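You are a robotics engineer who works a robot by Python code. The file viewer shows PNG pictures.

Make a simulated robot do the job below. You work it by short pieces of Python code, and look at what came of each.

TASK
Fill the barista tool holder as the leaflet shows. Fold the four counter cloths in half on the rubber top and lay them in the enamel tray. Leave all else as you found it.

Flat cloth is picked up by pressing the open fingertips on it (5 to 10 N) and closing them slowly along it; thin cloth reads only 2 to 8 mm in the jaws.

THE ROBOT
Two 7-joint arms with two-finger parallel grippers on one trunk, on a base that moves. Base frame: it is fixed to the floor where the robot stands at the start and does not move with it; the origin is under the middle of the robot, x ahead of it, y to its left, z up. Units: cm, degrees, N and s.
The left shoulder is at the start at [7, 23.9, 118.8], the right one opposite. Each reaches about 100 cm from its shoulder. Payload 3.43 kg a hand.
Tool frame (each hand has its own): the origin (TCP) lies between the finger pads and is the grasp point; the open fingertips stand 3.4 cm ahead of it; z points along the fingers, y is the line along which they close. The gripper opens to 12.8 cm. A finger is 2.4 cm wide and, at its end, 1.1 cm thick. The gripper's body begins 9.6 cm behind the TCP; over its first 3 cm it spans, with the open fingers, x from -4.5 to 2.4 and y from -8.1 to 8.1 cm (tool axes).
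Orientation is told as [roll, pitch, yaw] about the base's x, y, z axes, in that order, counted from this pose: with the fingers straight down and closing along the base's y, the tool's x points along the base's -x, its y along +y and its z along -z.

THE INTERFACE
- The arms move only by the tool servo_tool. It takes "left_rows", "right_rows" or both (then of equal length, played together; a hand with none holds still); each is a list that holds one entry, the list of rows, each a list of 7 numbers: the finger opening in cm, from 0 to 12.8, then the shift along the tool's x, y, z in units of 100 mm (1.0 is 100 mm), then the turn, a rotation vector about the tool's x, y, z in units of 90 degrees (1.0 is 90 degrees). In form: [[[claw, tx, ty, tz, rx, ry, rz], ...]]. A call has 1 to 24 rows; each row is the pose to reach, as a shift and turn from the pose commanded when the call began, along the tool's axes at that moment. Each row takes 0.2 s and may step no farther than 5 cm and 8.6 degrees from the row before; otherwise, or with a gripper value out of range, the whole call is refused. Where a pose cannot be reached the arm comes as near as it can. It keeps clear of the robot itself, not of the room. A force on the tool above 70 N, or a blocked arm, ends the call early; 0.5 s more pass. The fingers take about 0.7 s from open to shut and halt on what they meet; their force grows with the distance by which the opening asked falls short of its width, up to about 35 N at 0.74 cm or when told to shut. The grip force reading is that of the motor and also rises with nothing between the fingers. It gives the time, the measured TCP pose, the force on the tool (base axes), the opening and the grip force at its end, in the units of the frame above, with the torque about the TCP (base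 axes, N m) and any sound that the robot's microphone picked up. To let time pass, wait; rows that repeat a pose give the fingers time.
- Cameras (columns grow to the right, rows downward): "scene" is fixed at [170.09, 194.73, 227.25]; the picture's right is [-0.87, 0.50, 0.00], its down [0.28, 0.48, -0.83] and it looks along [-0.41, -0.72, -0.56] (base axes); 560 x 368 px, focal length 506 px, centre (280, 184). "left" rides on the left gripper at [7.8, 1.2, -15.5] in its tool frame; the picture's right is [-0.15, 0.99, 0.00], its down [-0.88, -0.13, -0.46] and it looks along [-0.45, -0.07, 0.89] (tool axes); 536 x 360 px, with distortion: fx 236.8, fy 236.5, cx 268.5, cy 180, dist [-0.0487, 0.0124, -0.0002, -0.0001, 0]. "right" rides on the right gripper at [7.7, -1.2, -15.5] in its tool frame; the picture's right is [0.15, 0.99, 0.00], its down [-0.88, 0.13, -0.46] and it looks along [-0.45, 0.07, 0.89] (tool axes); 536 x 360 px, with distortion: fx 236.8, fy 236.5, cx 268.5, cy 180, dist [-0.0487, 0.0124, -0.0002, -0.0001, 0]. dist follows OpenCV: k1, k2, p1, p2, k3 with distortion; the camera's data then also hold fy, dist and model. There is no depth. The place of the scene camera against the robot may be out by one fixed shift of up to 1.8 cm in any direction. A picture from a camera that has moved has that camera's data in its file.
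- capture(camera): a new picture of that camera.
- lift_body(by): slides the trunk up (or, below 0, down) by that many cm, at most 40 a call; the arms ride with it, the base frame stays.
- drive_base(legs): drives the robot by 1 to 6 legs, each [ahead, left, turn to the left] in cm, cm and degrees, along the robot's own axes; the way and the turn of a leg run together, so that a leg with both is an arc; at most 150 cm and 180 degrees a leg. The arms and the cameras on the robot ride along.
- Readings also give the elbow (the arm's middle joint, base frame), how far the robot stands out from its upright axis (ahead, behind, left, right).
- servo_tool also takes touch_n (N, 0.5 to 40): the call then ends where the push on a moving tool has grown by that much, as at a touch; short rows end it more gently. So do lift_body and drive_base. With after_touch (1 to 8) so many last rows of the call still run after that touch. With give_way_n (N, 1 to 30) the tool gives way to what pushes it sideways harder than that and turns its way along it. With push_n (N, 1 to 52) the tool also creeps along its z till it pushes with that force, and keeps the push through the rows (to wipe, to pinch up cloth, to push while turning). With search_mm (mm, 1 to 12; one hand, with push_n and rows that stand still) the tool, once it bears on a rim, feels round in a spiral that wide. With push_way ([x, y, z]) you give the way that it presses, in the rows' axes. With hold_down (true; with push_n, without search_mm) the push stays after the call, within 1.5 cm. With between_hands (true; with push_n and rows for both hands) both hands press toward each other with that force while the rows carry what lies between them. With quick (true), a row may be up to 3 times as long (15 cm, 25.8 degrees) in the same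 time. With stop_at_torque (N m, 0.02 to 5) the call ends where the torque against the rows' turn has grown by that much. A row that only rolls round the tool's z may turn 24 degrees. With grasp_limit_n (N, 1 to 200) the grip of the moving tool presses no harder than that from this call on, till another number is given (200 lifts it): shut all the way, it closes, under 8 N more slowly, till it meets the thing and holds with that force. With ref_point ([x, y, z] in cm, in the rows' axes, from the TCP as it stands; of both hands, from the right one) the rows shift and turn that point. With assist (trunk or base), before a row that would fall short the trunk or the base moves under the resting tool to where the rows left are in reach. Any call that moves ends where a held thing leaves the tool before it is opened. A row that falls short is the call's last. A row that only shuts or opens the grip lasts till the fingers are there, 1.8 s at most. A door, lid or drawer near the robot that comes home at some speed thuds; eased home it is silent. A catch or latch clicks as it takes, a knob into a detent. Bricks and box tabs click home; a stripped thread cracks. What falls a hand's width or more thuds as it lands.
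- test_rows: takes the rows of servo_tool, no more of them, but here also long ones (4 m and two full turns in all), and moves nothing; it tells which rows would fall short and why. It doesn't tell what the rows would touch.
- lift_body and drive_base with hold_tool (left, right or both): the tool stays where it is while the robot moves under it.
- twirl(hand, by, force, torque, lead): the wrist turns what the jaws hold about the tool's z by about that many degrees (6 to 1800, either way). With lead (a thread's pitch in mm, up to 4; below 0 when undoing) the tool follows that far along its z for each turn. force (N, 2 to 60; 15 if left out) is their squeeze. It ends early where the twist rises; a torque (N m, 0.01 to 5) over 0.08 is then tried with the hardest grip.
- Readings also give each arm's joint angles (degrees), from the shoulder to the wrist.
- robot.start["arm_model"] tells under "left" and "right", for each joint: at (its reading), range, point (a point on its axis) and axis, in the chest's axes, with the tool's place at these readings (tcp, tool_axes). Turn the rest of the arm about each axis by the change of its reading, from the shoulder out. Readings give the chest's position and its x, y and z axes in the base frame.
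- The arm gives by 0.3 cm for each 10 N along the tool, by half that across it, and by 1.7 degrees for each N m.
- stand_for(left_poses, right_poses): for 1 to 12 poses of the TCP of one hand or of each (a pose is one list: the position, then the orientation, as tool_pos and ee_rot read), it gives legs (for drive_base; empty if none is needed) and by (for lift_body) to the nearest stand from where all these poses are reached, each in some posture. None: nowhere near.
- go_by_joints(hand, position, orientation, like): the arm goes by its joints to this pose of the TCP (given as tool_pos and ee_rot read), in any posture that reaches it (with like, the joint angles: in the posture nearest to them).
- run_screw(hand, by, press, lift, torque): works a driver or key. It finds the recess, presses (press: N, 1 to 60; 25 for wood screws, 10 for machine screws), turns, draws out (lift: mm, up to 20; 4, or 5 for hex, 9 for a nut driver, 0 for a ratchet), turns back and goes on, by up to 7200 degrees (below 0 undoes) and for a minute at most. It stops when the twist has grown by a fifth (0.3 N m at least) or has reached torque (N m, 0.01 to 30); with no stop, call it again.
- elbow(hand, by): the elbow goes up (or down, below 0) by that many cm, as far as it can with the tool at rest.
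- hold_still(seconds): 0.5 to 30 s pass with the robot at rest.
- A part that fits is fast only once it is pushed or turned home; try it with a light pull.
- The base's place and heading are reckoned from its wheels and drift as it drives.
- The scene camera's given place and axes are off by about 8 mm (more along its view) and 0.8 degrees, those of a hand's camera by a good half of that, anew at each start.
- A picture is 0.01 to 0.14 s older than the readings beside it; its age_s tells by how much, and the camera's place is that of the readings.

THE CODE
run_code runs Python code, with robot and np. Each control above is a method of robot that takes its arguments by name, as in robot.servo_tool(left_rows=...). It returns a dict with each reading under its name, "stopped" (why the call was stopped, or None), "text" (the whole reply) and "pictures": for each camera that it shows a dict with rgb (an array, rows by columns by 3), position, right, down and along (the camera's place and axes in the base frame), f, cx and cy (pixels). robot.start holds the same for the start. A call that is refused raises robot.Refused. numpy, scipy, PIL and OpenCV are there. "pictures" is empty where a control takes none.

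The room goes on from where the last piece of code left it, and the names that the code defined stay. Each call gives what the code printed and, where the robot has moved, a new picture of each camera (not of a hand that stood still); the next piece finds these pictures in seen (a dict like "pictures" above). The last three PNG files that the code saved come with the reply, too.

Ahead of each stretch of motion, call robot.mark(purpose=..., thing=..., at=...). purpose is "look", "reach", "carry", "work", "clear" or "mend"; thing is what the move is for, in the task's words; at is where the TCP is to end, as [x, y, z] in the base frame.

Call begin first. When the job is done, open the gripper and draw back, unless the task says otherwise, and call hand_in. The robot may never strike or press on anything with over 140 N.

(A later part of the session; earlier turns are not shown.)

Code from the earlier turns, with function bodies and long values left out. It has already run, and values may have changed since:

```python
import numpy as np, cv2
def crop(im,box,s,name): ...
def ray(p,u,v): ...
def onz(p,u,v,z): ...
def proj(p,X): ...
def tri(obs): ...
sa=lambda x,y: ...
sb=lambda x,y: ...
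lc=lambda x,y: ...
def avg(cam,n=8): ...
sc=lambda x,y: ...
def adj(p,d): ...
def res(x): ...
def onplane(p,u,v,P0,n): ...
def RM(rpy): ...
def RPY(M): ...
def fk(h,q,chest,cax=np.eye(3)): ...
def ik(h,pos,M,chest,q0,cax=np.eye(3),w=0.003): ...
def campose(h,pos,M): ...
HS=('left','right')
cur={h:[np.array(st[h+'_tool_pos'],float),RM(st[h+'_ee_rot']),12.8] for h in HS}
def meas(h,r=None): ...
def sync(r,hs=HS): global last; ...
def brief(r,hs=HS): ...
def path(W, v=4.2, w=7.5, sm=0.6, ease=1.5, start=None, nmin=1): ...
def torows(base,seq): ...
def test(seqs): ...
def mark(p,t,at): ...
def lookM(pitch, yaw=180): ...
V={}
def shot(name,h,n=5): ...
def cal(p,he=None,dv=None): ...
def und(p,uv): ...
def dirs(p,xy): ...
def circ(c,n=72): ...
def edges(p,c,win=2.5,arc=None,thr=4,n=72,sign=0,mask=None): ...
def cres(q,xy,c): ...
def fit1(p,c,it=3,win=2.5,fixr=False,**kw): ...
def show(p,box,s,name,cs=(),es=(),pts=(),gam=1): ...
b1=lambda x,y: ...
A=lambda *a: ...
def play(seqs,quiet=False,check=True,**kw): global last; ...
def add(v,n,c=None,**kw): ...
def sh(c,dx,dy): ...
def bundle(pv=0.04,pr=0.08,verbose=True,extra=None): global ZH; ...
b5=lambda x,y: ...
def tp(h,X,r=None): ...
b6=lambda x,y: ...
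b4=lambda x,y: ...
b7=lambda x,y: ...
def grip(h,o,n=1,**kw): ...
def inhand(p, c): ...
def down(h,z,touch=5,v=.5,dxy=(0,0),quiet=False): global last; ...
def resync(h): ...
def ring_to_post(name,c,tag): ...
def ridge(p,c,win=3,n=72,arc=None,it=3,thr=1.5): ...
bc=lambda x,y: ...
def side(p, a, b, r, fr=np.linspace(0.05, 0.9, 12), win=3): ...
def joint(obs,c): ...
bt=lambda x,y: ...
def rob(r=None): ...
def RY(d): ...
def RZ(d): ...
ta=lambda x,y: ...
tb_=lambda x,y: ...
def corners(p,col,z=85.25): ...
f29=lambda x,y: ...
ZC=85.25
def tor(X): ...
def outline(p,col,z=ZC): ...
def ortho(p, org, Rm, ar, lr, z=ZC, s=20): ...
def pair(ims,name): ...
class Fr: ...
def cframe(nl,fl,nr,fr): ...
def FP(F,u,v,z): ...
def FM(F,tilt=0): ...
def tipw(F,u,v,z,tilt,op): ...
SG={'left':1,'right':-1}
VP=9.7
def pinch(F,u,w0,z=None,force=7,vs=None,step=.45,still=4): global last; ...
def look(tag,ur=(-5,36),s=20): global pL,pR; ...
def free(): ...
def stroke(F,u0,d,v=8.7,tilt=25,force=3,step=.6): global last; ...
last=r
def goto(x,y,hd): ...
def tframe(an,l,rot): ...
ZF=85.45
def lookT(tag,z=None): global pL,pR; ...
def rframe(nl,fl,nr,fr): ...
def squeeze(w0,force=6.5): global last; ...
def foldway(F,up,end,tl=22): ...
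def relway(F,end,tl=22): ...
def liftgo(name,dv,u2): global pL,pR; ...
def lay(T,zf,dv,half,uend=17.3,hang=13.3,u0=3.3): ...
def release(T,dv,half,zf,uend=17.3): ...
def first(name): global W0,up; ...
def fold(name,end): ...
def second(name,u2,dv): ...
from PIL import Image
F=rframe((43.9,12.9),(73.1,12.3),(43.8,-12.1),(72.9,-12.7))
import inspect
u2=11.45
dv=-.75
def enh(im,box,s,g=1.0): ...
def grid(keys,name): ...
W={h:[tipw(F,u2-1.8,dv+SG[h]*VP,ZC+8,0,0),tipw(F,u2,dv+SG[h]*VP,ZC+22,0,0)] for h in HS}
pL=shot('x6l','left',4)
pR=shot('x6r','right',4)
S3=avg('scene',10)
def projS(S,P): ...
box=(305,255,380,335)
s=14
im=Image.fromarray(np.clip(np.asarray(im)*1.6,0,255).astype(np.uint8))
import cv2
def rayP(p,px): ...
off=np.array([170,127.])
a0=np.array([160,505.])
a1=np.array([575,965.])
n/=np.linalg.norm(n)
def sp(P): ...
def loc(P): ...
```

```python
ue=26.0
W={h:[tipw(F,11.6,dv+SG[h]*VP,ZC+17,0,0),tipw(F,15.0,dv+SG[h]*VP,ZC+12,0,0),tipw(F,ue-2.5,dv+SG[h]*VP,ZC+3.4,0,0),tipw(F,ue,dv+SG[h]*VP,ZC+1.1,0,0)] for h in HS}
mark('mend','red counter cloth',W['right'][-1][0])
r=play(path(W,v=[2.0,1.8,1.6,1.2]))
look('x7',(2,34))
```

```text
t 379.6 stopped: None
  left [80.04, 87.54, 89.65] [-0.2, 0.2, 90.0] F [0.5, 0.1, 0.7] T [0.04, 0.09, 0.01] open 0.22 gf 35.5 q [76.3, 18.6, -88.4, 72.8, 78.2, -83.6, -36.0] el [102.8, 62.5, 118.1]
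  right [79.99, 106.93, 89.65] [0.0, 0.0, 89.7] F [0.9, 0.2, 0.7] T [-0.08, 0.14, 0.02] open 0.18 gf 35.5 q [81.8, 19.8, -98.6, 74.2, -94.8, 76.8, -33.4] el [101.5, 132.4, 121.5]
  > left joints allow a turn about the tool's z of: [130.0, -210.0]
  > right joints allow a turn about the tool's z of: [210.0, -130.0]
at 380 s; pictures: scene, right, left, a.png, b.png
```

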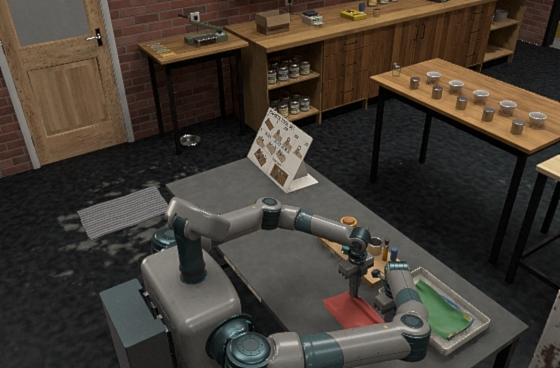

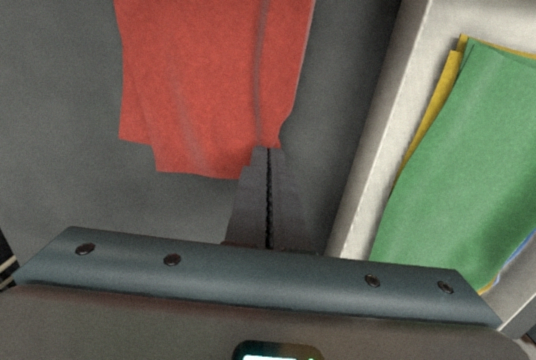

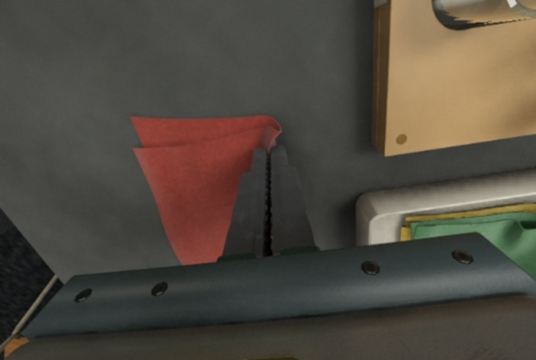

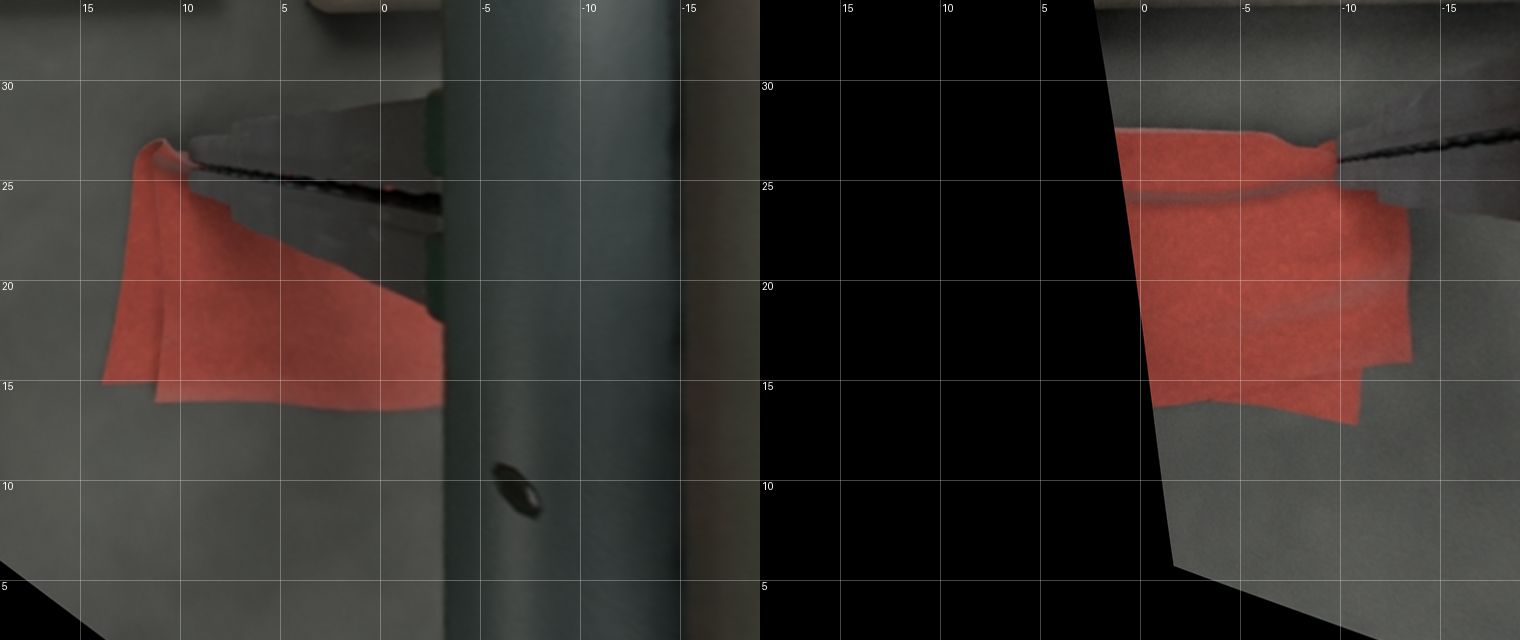

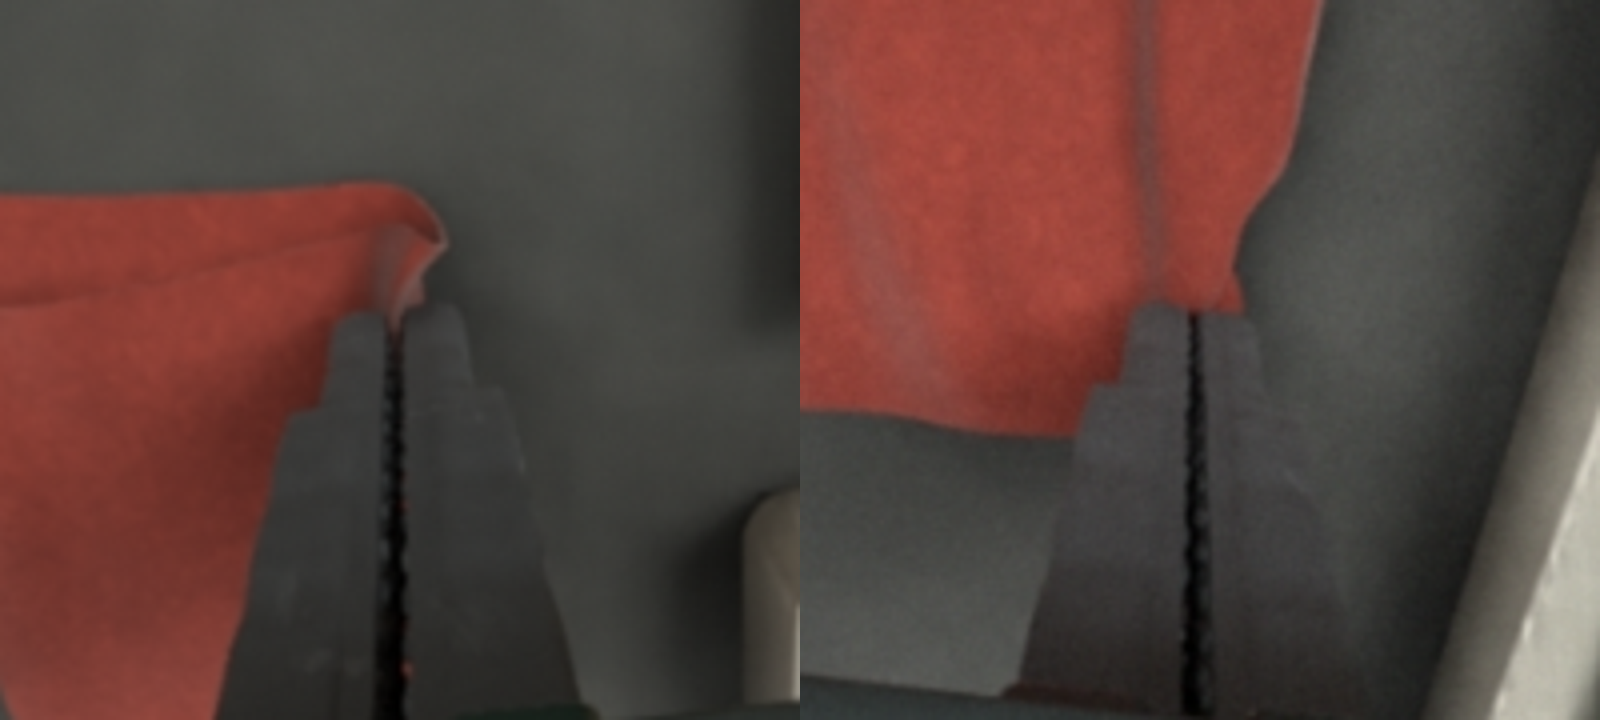

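```python
def Rzd(a):
    a=np.radians(a);return np.array([[np.cos(a),-np.sin(a),0],[np.sin(a),np.cos(a),0],[0,0,1]])
def tipy(F,u,v,z,yaw,op):
    M=Rzd(yaw)@FM(F,0);return (FP(F,u,v,z)-3.4*M[:,2],M,op)
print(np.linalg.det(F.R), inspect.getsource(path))
h='right';vr=dv-VP
mark('mend','red counter cloth',tipy(F,20.7,-10.2,ZC+.5,0,0)[0])
play({h:[tipy(F,ue-.2,vr,ZC+1.3,0,2.2)]*2},check=False,quiet=True)
W={h:[tipy(F,ue-.5,vr,ZC+4.5,0,2.4),tipy(F,21.7,-10.3,ZC+4.0,0,1.2),tipy(F,20.7,-10.2,ZC+.7,0,0)]}
r=play(path(W,v=[1.8,2.0,1.4]))
look('x8',(2,34))
```

```text
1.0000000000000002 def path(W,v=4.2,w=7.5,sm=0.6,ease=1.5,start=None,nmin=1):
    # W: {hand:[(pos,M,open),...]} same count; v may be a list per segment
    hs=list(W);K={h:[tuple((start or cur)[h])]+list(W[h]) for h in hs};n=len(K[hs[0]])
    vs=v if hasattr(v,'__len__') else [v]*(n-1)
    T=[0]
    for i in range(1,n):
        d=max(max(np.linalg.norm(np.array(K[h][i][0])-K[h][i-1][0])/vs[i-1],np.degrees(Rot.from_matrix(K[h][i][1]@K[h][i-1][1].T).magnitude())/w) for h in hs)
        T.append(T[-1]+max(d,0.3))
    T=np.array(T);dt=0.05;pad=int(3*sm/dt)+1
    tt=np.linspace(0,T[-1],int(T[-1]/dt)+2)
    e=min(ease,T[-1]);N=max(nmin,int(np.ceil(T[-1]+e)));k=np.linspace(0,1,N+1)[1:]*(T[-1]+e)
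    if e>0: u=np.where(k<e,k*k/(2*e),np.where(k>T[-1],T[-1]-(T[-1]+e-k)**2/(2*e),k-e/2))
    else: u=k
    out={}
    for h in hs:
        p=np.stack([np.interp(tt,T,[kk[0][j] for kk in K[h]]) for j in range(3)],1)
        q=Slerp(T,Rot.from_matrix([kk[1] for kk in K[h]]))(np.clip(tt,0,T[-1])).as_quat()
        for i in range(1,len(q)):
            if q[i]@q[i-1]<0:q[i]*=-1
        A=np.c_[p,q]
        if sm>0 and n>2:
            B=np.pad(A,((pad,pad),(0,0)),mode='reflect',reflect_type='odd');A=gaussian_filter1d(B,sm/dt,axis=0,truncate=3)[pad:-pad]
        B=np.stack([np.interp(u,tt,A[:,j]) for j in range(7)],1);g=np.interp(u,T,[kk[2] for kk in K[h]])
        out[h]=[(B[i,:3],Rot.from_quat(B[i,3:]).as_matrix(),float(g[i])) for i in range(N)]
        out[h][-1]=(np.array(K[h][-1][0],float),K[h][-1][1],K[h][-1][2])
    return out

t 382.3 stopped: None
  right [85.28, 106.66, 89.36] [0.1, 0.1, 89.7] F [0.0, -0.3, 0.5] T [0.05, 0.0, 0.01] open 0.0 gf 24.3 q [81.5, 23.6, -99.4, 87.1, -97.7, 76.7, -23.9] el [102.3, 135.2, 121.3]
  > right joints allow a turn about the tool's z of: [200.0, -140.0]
at 382 s; pictures: scene, right, a.png, b.png
```

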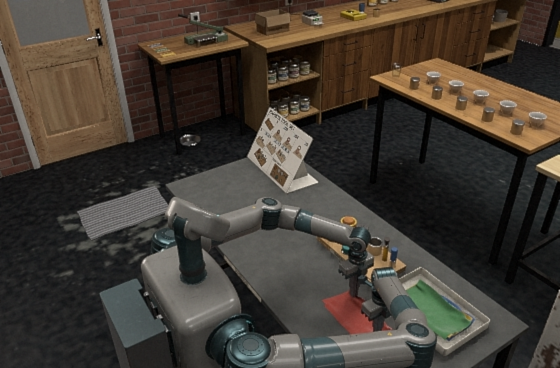

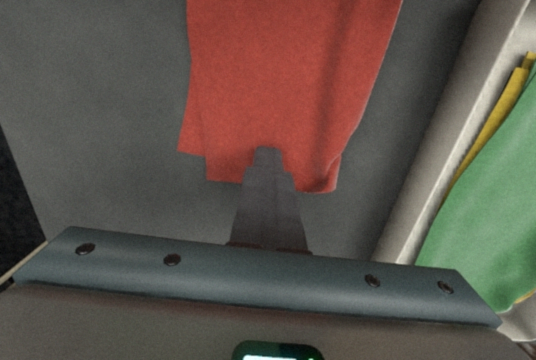

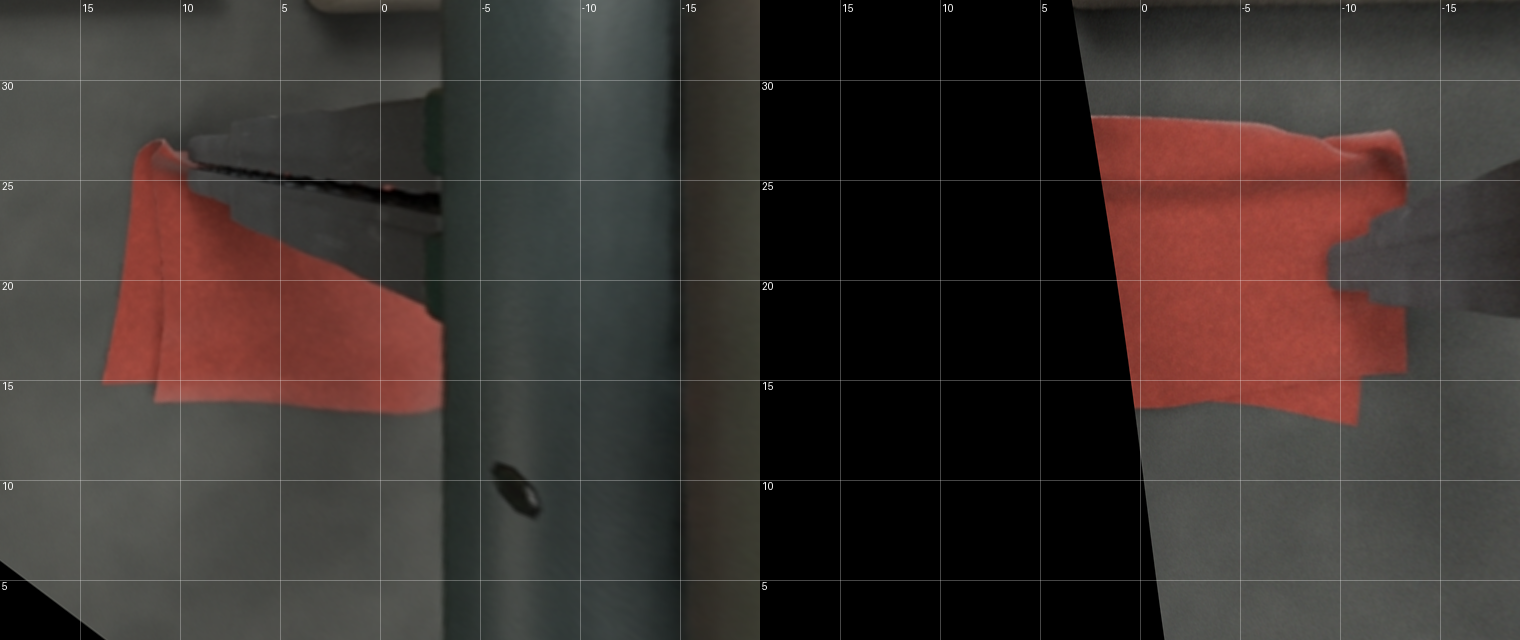

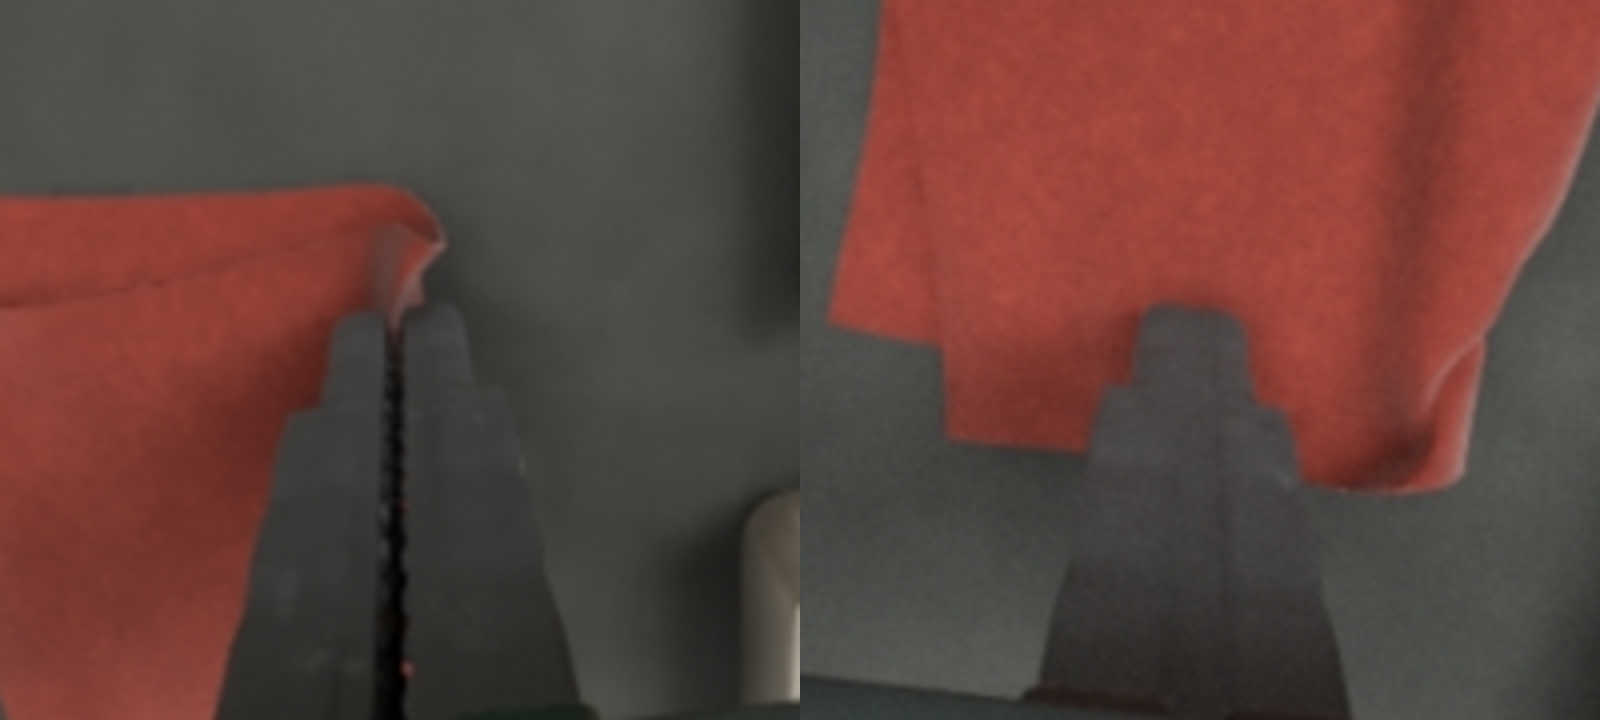

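```python
h='right'
c0=np.array([26,8.95]);p0=np.array([20.7,-10.2])-c0
seq=[tipy(F,20.7,-10.2,ZC+.7,0,0)]*4
for k in np.linspace(0,1,11)[1:]:
    p=c0+Rzd(-16.5*k)[:2,:2]@p0
    seq.append(tipy(F,p[0],p[1],ZC+.7,-11*k,0))
print(p)
mark('mend','red counter cloth',seq[-1][0])
r=play({h:seq},push_n=4)
cur[h][0]=cur[h][0].copy();cur[h][0][2]=r[h+'_tool_pos'][2]-.03*r[h+'_force'][2]
W={h:[tipy(F,p[0],p[1],ZC+2.2,-11,0),tipy(F,21.5,-9.8,ZC+4.0,-11,3.6)]}
r=play(path(W,v=[1.6,2.2]))
look('x9',(2,34))
```

```text
[15.48 -7.91]
t 385.5 stopped: None
  right [90.43, 104.39, 88.69] [0.2, 0.0, 78.9] F [-1.7, 0.6, 3.1] T [0.01, 0.02, 0.0] open 0.0 gf 24.9 q [80.2, 23.7, -99.7, 96.3, -101.2, 77.5, -3.6] el [102.5, 135.2, 120.4]
  > right joints allow a turn about the tool's z of: [180.0, -160.0]
t 387.2 stopped: None
  right [84.43, 106.31, 92.55] [-0.3, 0.0, 79.0] F [0.1, 0.4, 0.2] T [-0.07, 0.03, 0.0] open 3.63 gf 0.1 q [83.2, 23.2, -96.9, 86.3, -95.7, 80.0, -14.3] el [102.0, 134.9, 122.7]
  > right joints allow a turn about the tool's z of: [190.0, -150.0]
at 387 s; pictures: scene, right, a.png, b.png
```

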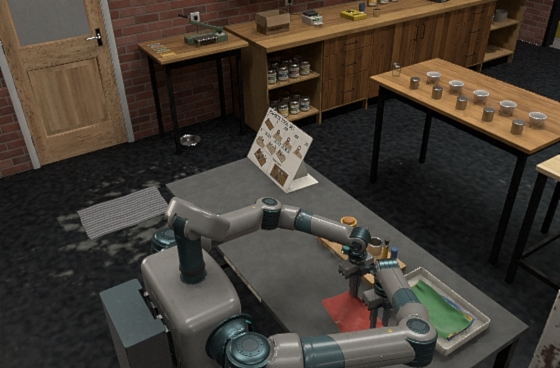

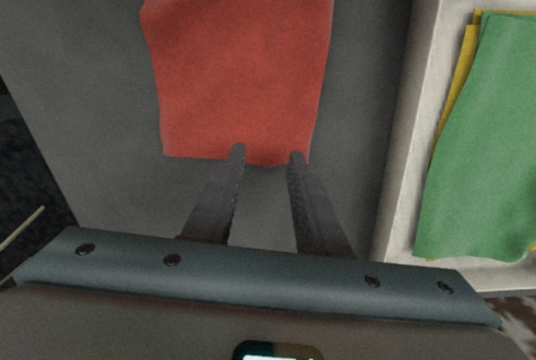

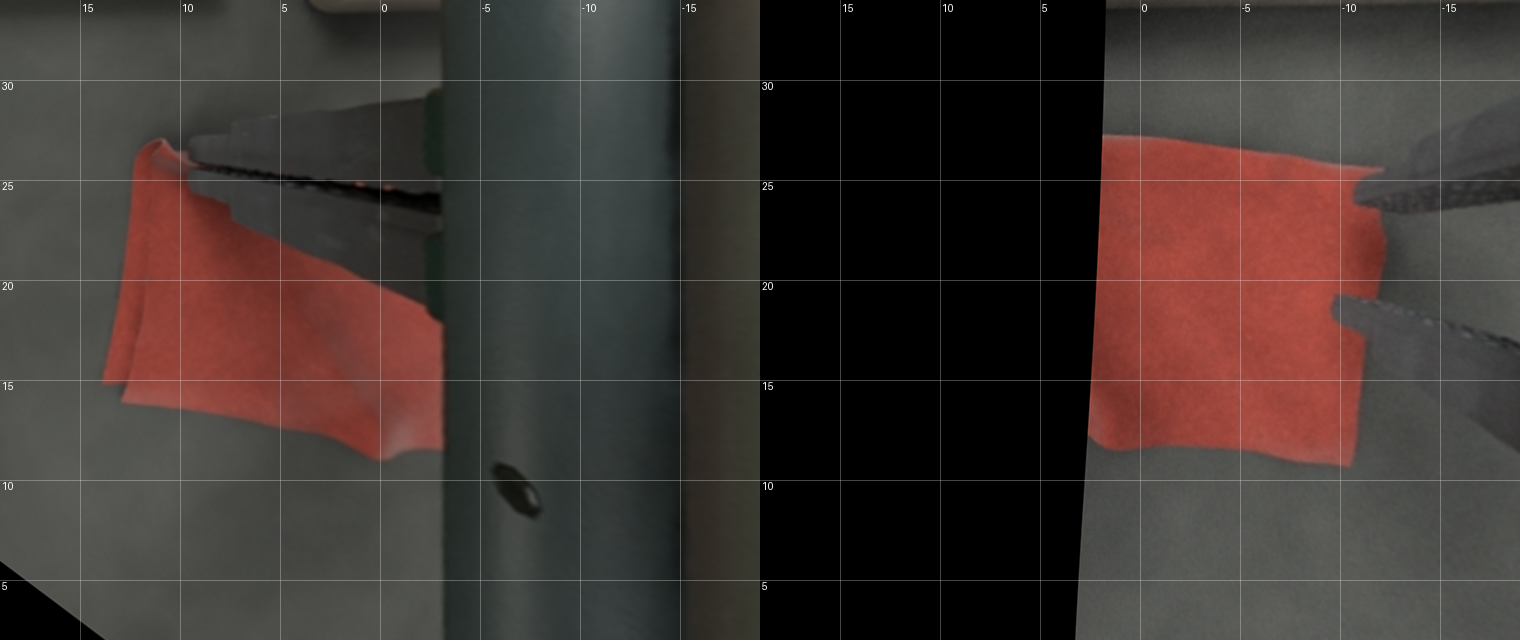

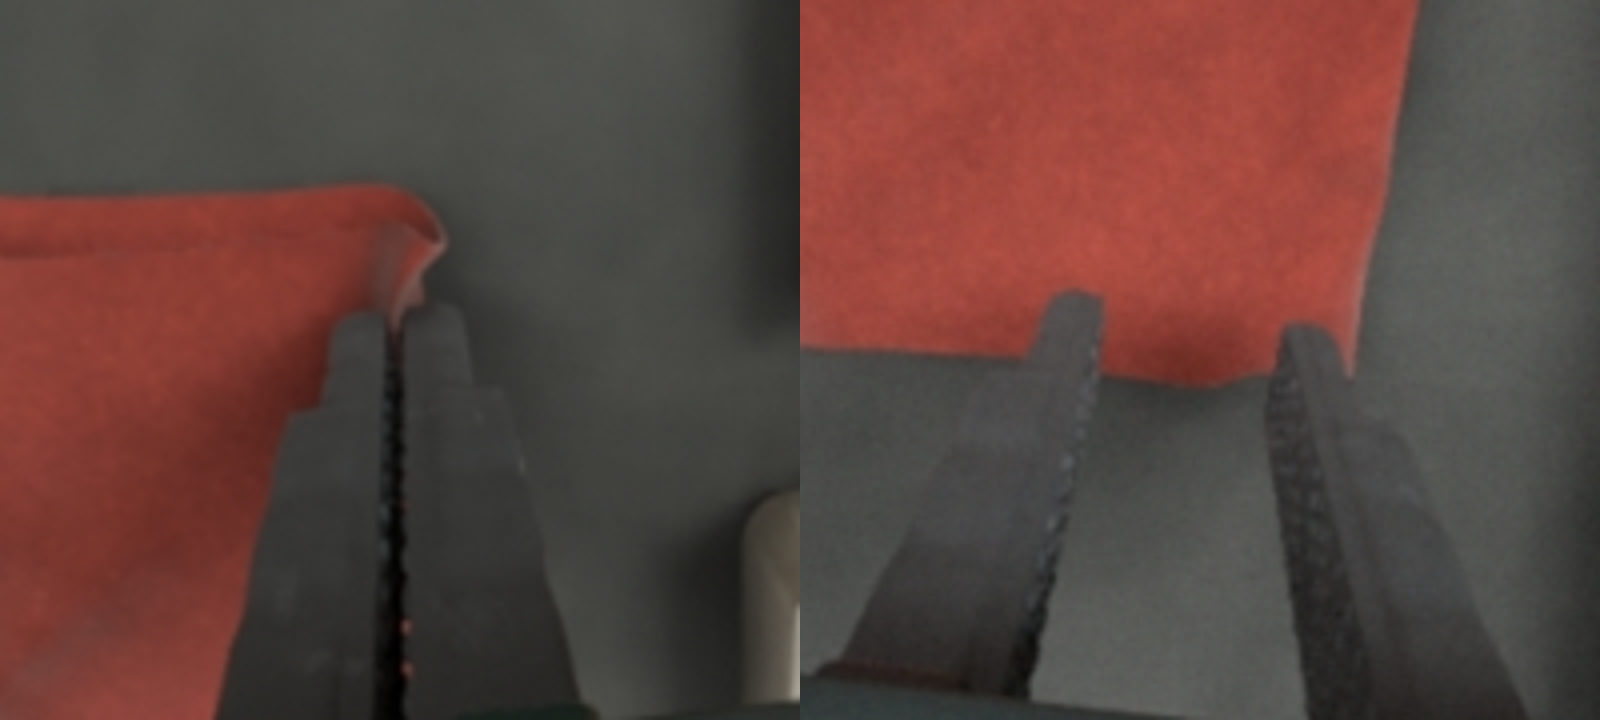

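```python
h='right';pu,pv=24.45,-9.5
W={h:[tipy(F,pu,pv,ZC+2.6,-7,3.0),tipy(F,pu,pv,ZC+.4,-7,3.0)]}
mark('mend','red counter cloth',W[h][-1][0])
r=play(path(W,v=[2,1.2]))
ops=[3.0]*4+list(np.linspace(3.0,1.1,5)[1:])+[0,0]
r=robot.servo_tool(right_rows=[[[float(a),0,0,0,0,0,0] for a in ops]],push_n=6.5);last=r
cur[h][0]=cur[h][0].copy();cur[h][0][2]=r[h+'_tool_pos'][2]-.03*r[h+'_force'][2];cur[h][2]=0
brief(r)
look('xa',(2,34))
```

```text
t 388.5 stopped: None
  right [81.5, 105.95, 89.01] [-0.5, 0.0, 82.7] F [0.3, 0.3, 0.4] T [-0.06, 0.05, 0.0] open 3.12 gf 0.2 q [80.4, 19.8, -97.4, 76.7, -96.3, 77.7, -23.8] el [101.6, 132.4, 120.61]
  > right joints allow a turn about the tool's z of: [200.0, -140.0]
t 395.4 stopped: None
  left [80.03, 87.48, 89.67] [-0.2, 0.2, 90.0] F [0.5, -0.1, 0.6] T [0.03, 0.09, 0.01] open 0.22 gf 34.3 q [76.3, 18.6, -88.4, 72.7, 78.2, -83.6, -36.1] el [102.8, 62.5, 118.1]
  right [81.4, 105.88, 88.66] [0.1, 0.2, 82.7] F [-1.7, -0.6, 6.3] T [0.05, 0.11, 0.02] open 0.28 gf 9.4 q [80.1, 19.8, -97.5, 76.7, -97.0, 77.0, -23.6] el [101.59, 132.4, 120.3]
  > right joints allow a turn about the tool's z of: [200.0, -140.0]
at 395 s; pictures: scene, right, a.png, b.png
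```

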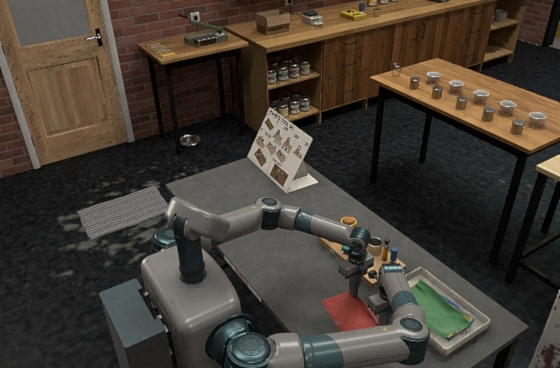

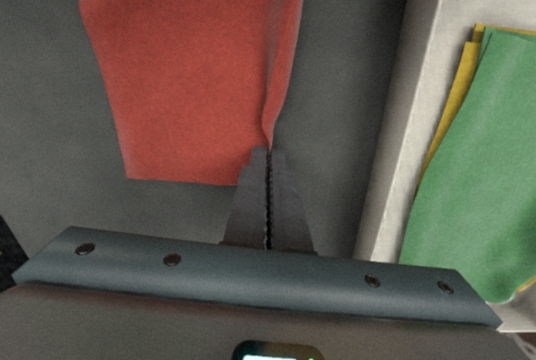

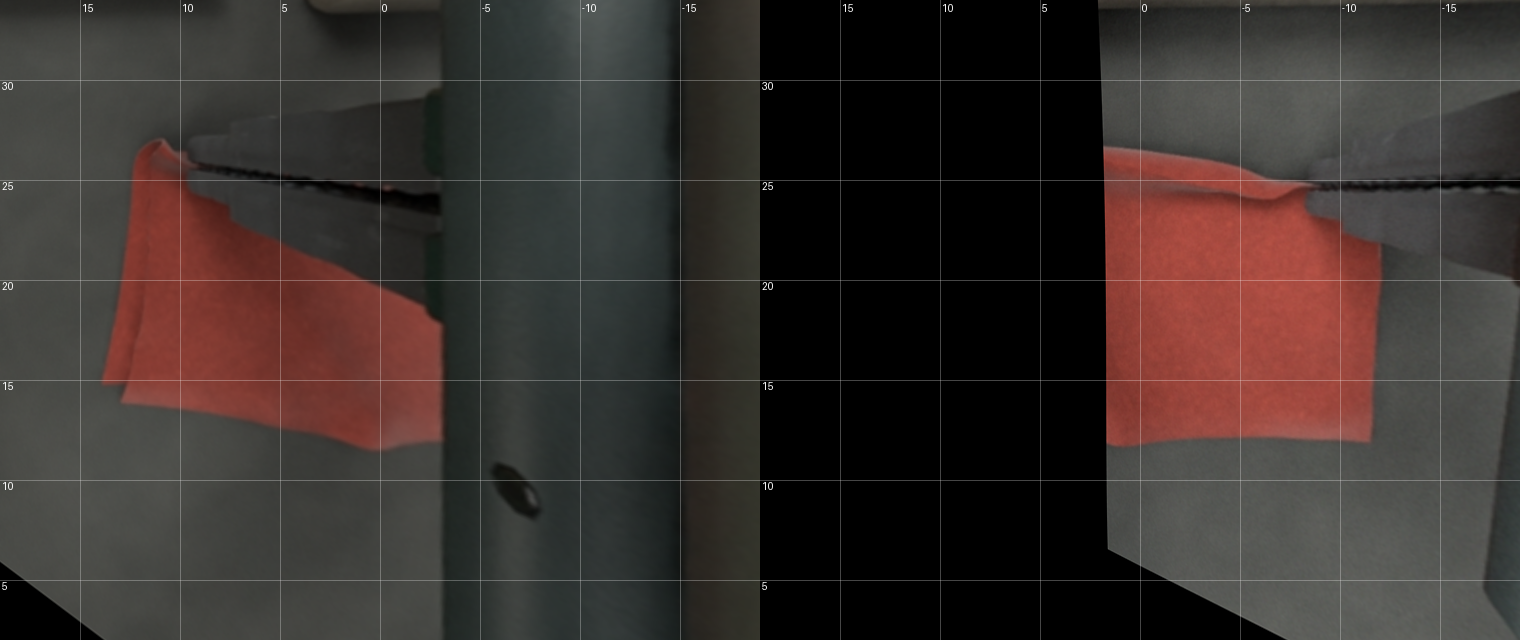

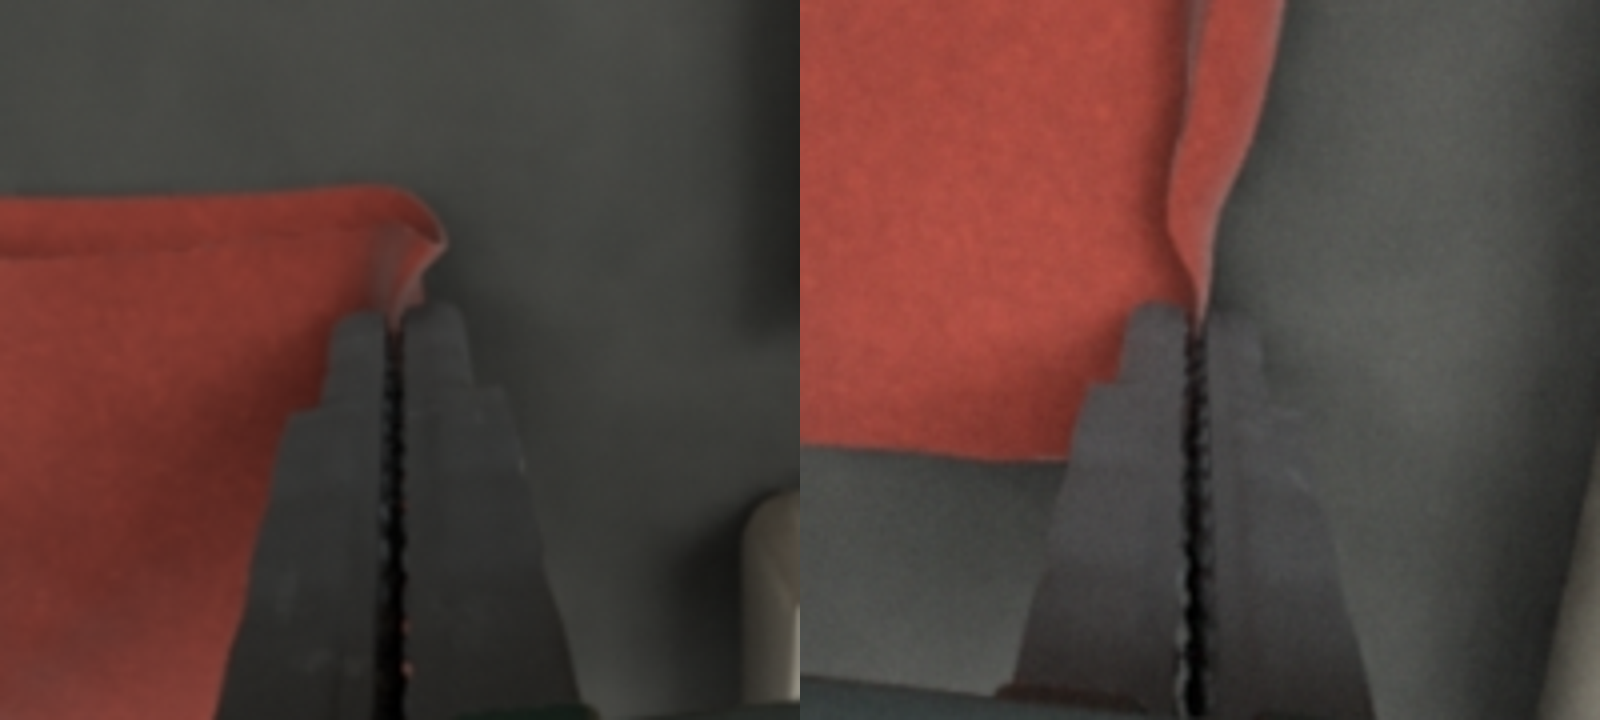

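```python
half=9.45;dv2=-.3
W={'left':[tipy(F,23.5,9.0,ZC+5,0,0),tipy(F,16.5,dv2+half,ZC+15,0,0),tipy(F,11.45,dv2+half,ZC+22,0,0)],
   'right':[tipy(F,22.6,-9.6,ZC+4.6,-4,0),tipy(F,16.5,dv2-half,ZC+15,0,0),tipy(F,11.45,dv2-half,ZC+22,0,0)]}
mark('carry','red counter cloth',W['left'][-1][0])
r=play(path(W,v=2.4))
assert r['left_opening']>.1 and r['right_opening']>.1
mark('carry','red counter cloth',[76,98,110])
goto(129.6,106.5,182.3)
for h in HS:cur[h][2]=0
pL=shot('tl','left',2);pR=shot('tr','right',2)
o,Rz=rob()
pair([ortho(p,o,Rz,(45,90),(-30,20),z=89.0,s=15) for p in(pL,pR)],'a.png')
S3=robot.capture(camera='scene')['pictures']['scene'];crop(S3['rgb'],(350,230,490,350),8,'c.png')
```

```text
t 398.6 stopped: None
  left [94.55, 87.28, 110.51] [-0.2, 0.2, 90.0] F [0.3, -0.1, 0.2] T [0.01, 0.05, 0.01] open 0.22 gf 35.3 q [91.0, 28.8, -81.0, 108.8, 93.8, -99.0, -10.3] el [104.2, 55.3, 129.1]
  right [94.48, 106.24, 110.5] [-0.3, 0.0, 90.0] F [0.0, 0.0, -0.4] T [-0.01, 0.0, -0.02] open 0.27 gf 9.0 q [97.6, 29.1, -89.7, 109.0, -82.4, 91.6, -9.3] el [103.6, 138.9, 133.0]
  > left joints allow a turn about the tool's z of: [160.0, -180.0]
  > right joints allow a turn about the tool's z of: [180.0, -160.0]
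base [129.96, 106.47, -177.8] stopped None [] 0.22 0.27 401.3
at 403 s; pictures: scene, right, left, a.png, c.png
```

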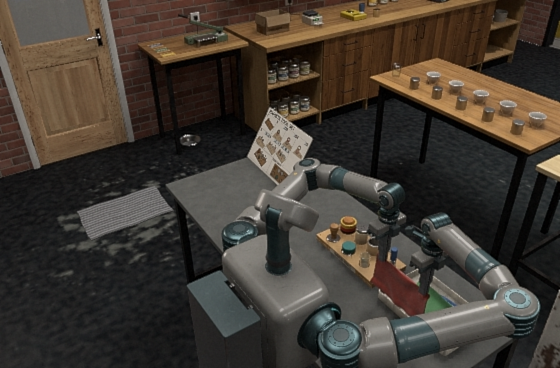

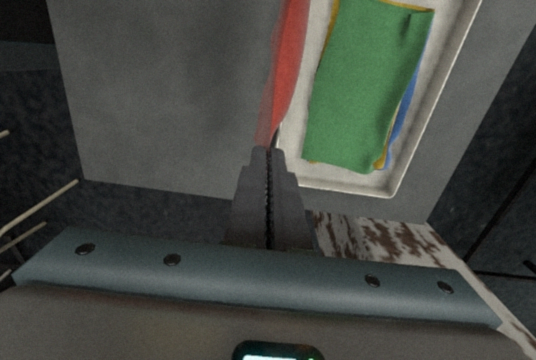

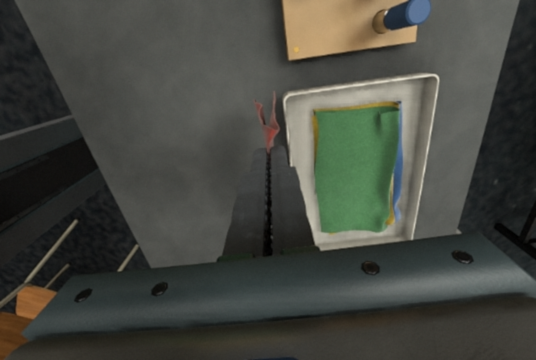

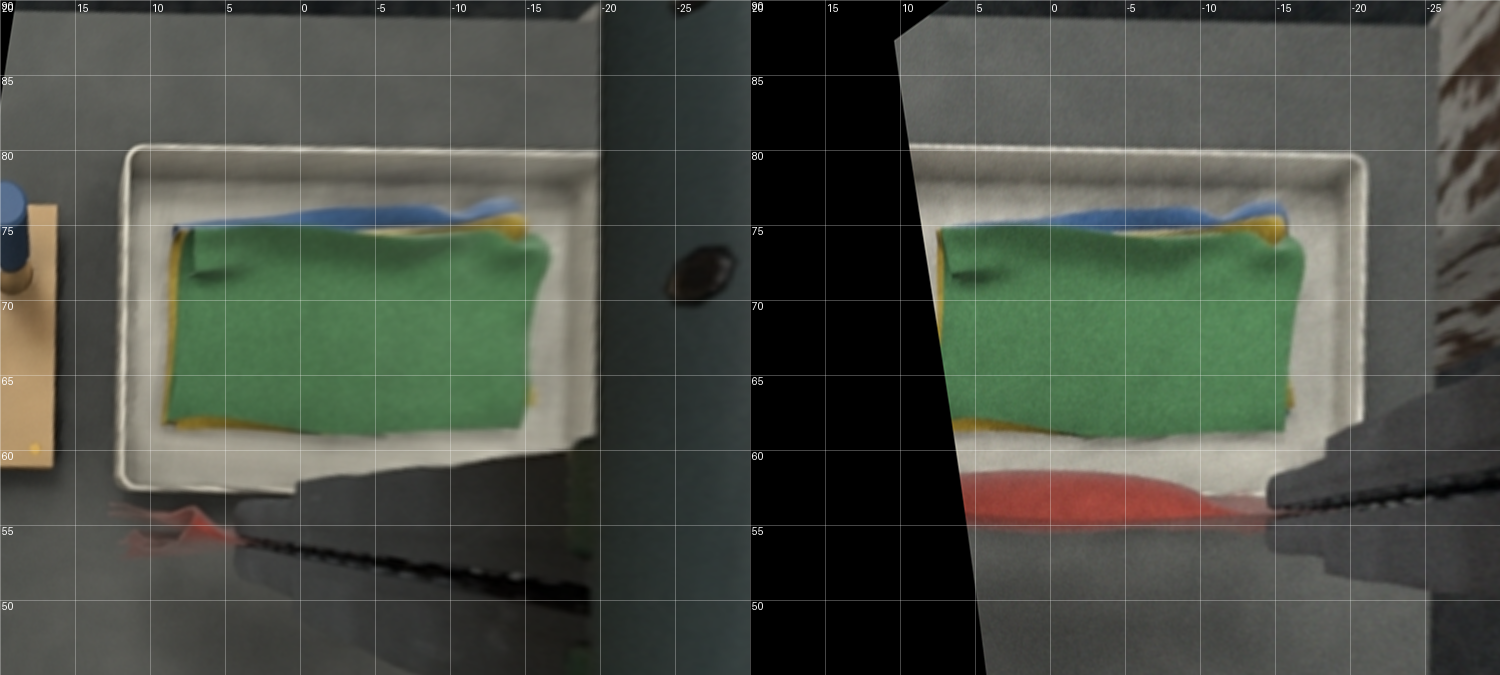

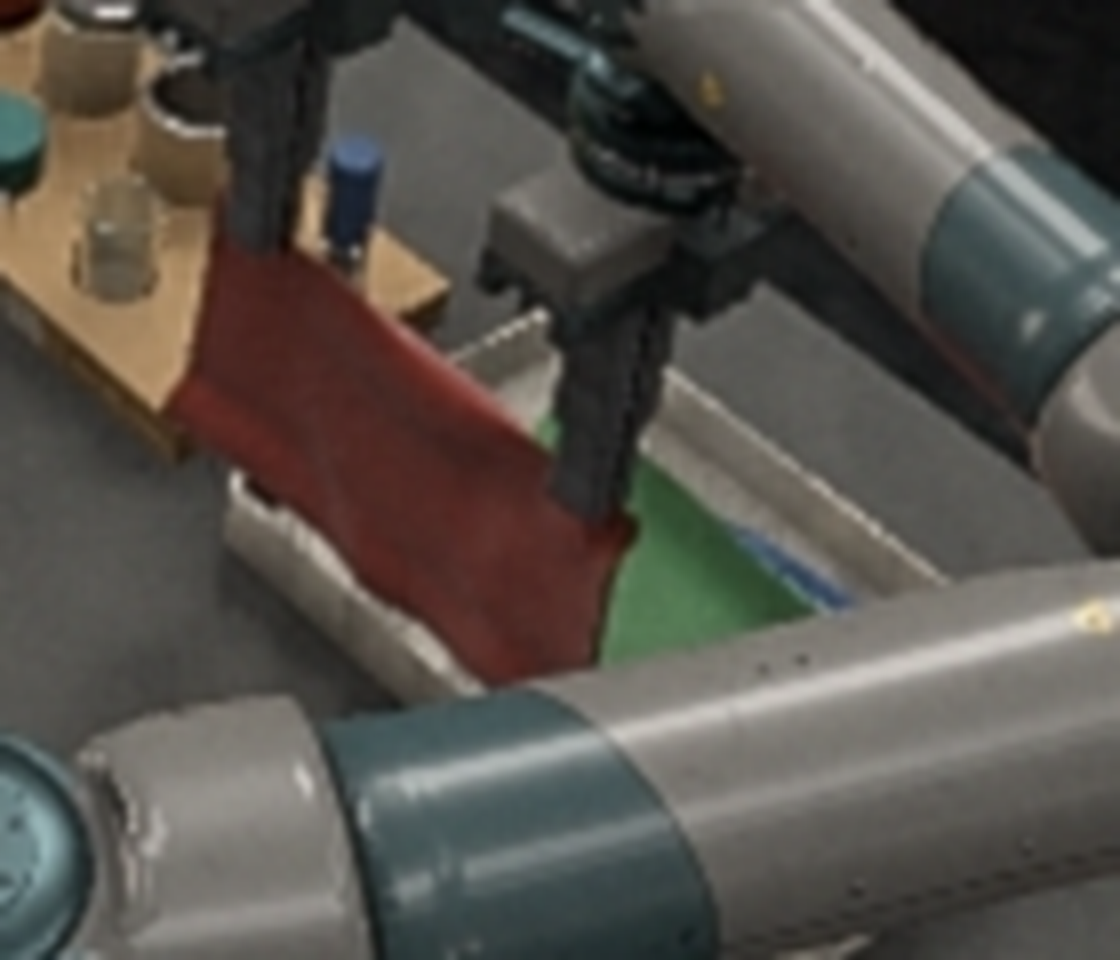

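```python
T=tframe(57.2,-4.7,-1.1)
half=np.linalg.norm((cur['left'][0]-cur['right'][0])[:2])/2
zf=ZF+1.4
W=lay(T,zf,0,half,16.7,12.8,3.5)
mark('carry','red counter cloth',W['left'][-1][0])
play(path(W,v=[2.2,1.8,1.6,1.2]))
lookT('t7',ZF+1.0)
```

```text
t 407.4 stopped: None
  left [56.03, 99.26, 91.22] [0.0, 0.0, 90.9] F [0.8, 0.1, 0.2] T [-0.01, 0.09, 0.03] open 0.22 gf 35.0 q [78.1, 8.6, -87.3, 56.4, 79.5, -84.0, -43.3] el [82.2, 77.5, 119.2]
  right [55.7, 118.2, 91.23] [-0.2, -0.2, 91.0] F [0.4, -0.1, 0.8] T [0.02, 0.08, -0.01] open 0.27 gf 8.5 q [81.4, 20.2, -94.5, 64.9, -94.5, 79.8, -43.4] el [81.0, 140.3, 121.5]
  > left joints allow a turn about the tool's z of: [120.0, -220.0]
  > right joints allow a turn about the tool's z of: [220.0, -120.0]
at 407 s; pictures: scene, right, left, a.png, b.png
```

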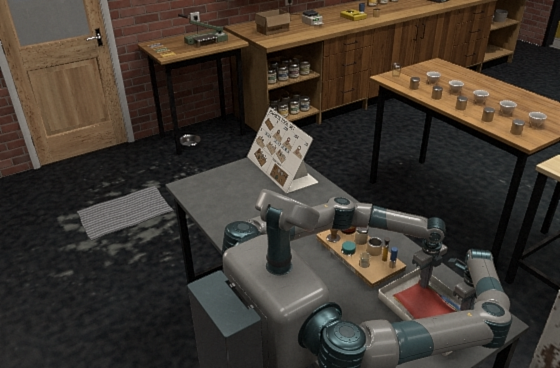

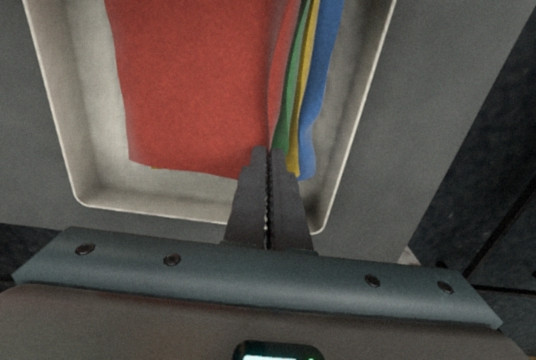

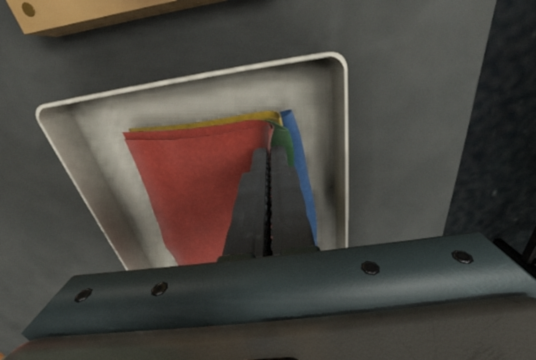

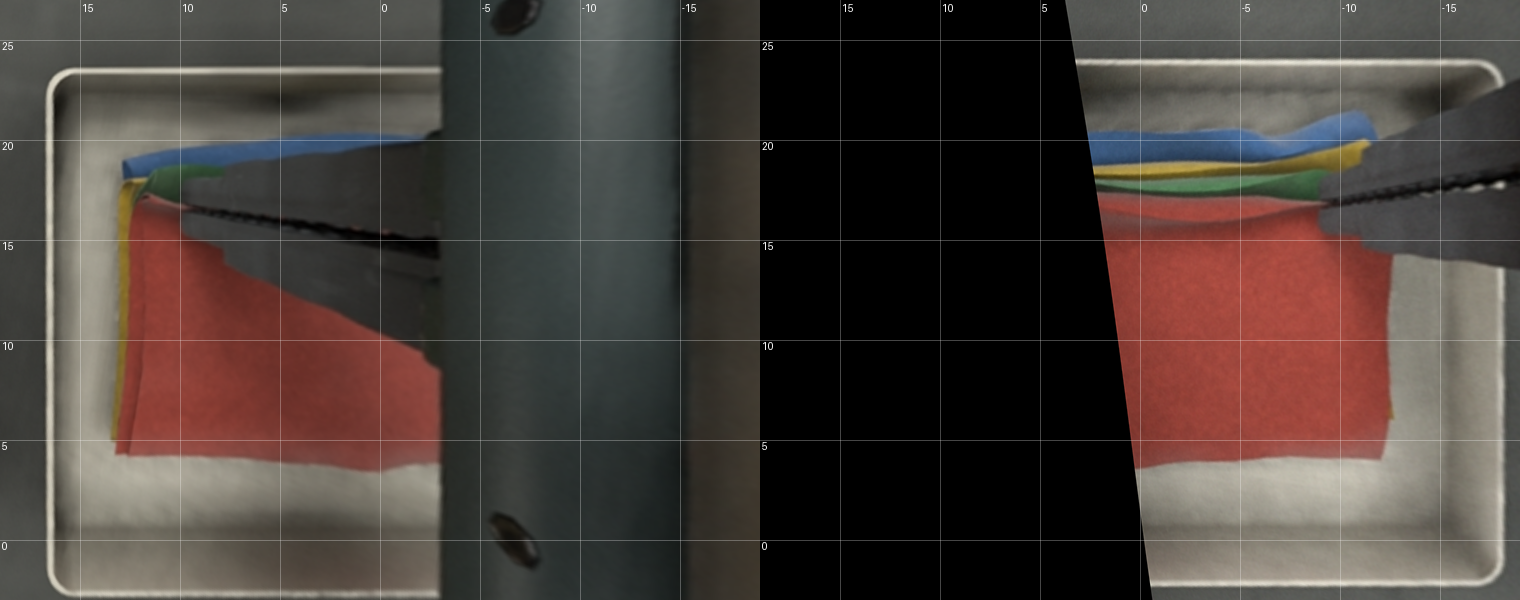

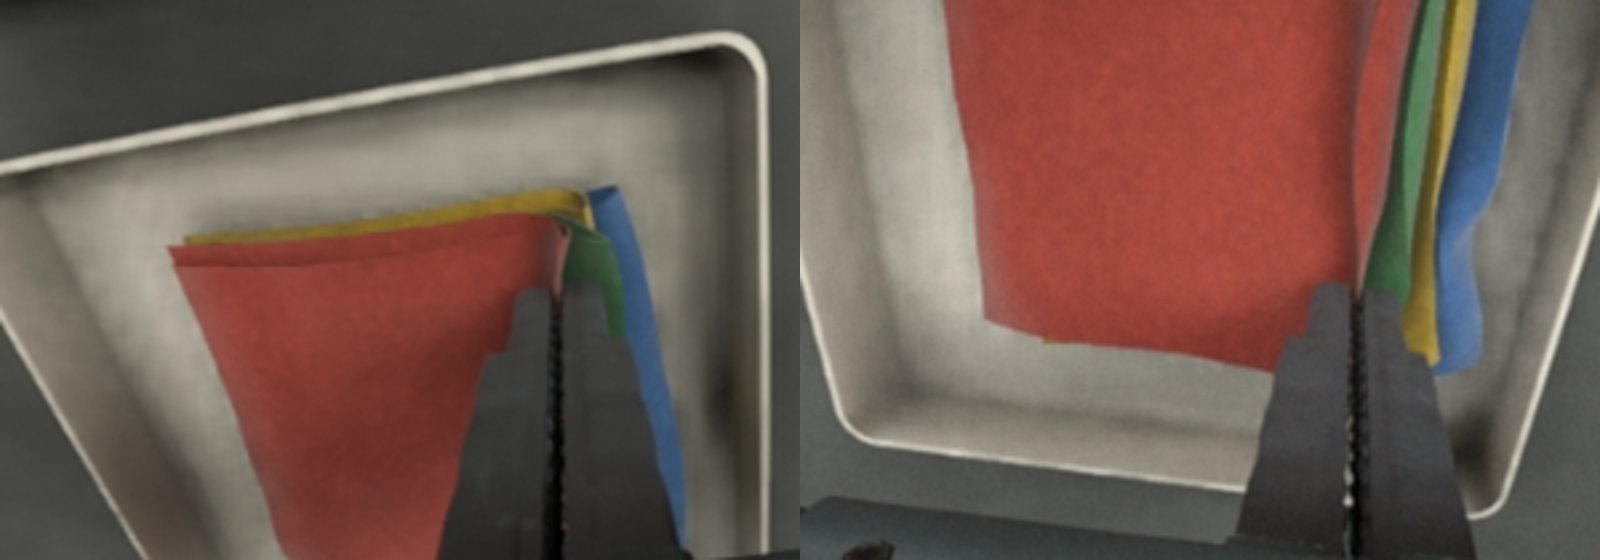

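```python
mark('clear','red counter cloth',[64,97,112])
release(T,0,half,zf,16.7)
lookT('t8',ZF+1.0)
```

```text
t 410.5 stopped: None
  left [63.76, 97.4, 112.64] [-0.1, -0.1, 91.1] F [0.2, 0.2, -0.1] T [-0.04, 0.04, -0.02] open 10.02 gf 0.0 q [93.0, 19.0, -80.8, 82.4, 91.4, -100.3, -27.3] el [83.0, 69.8, 130.4]
  right [63.28, 120.34, 112.58] [-0.2, 0.0, 91.0] F [0.2, 0.1, -0.1] T [-0.02, 0.06, -0.02] open 10.04 gf 0.0 q [98.6, 30.7, -90.0, 88.2, -82.8, 94.5, -31.0] el [83.5, 147.7, 133.5]
  > left joints allow a turn about the tool's z of: [140.0, -200.0]
  > right joints allow a turn about the tool's z of: [200.0, -140.0]
at 411 s; pictures: scene, right, left, a.png, b.png
```

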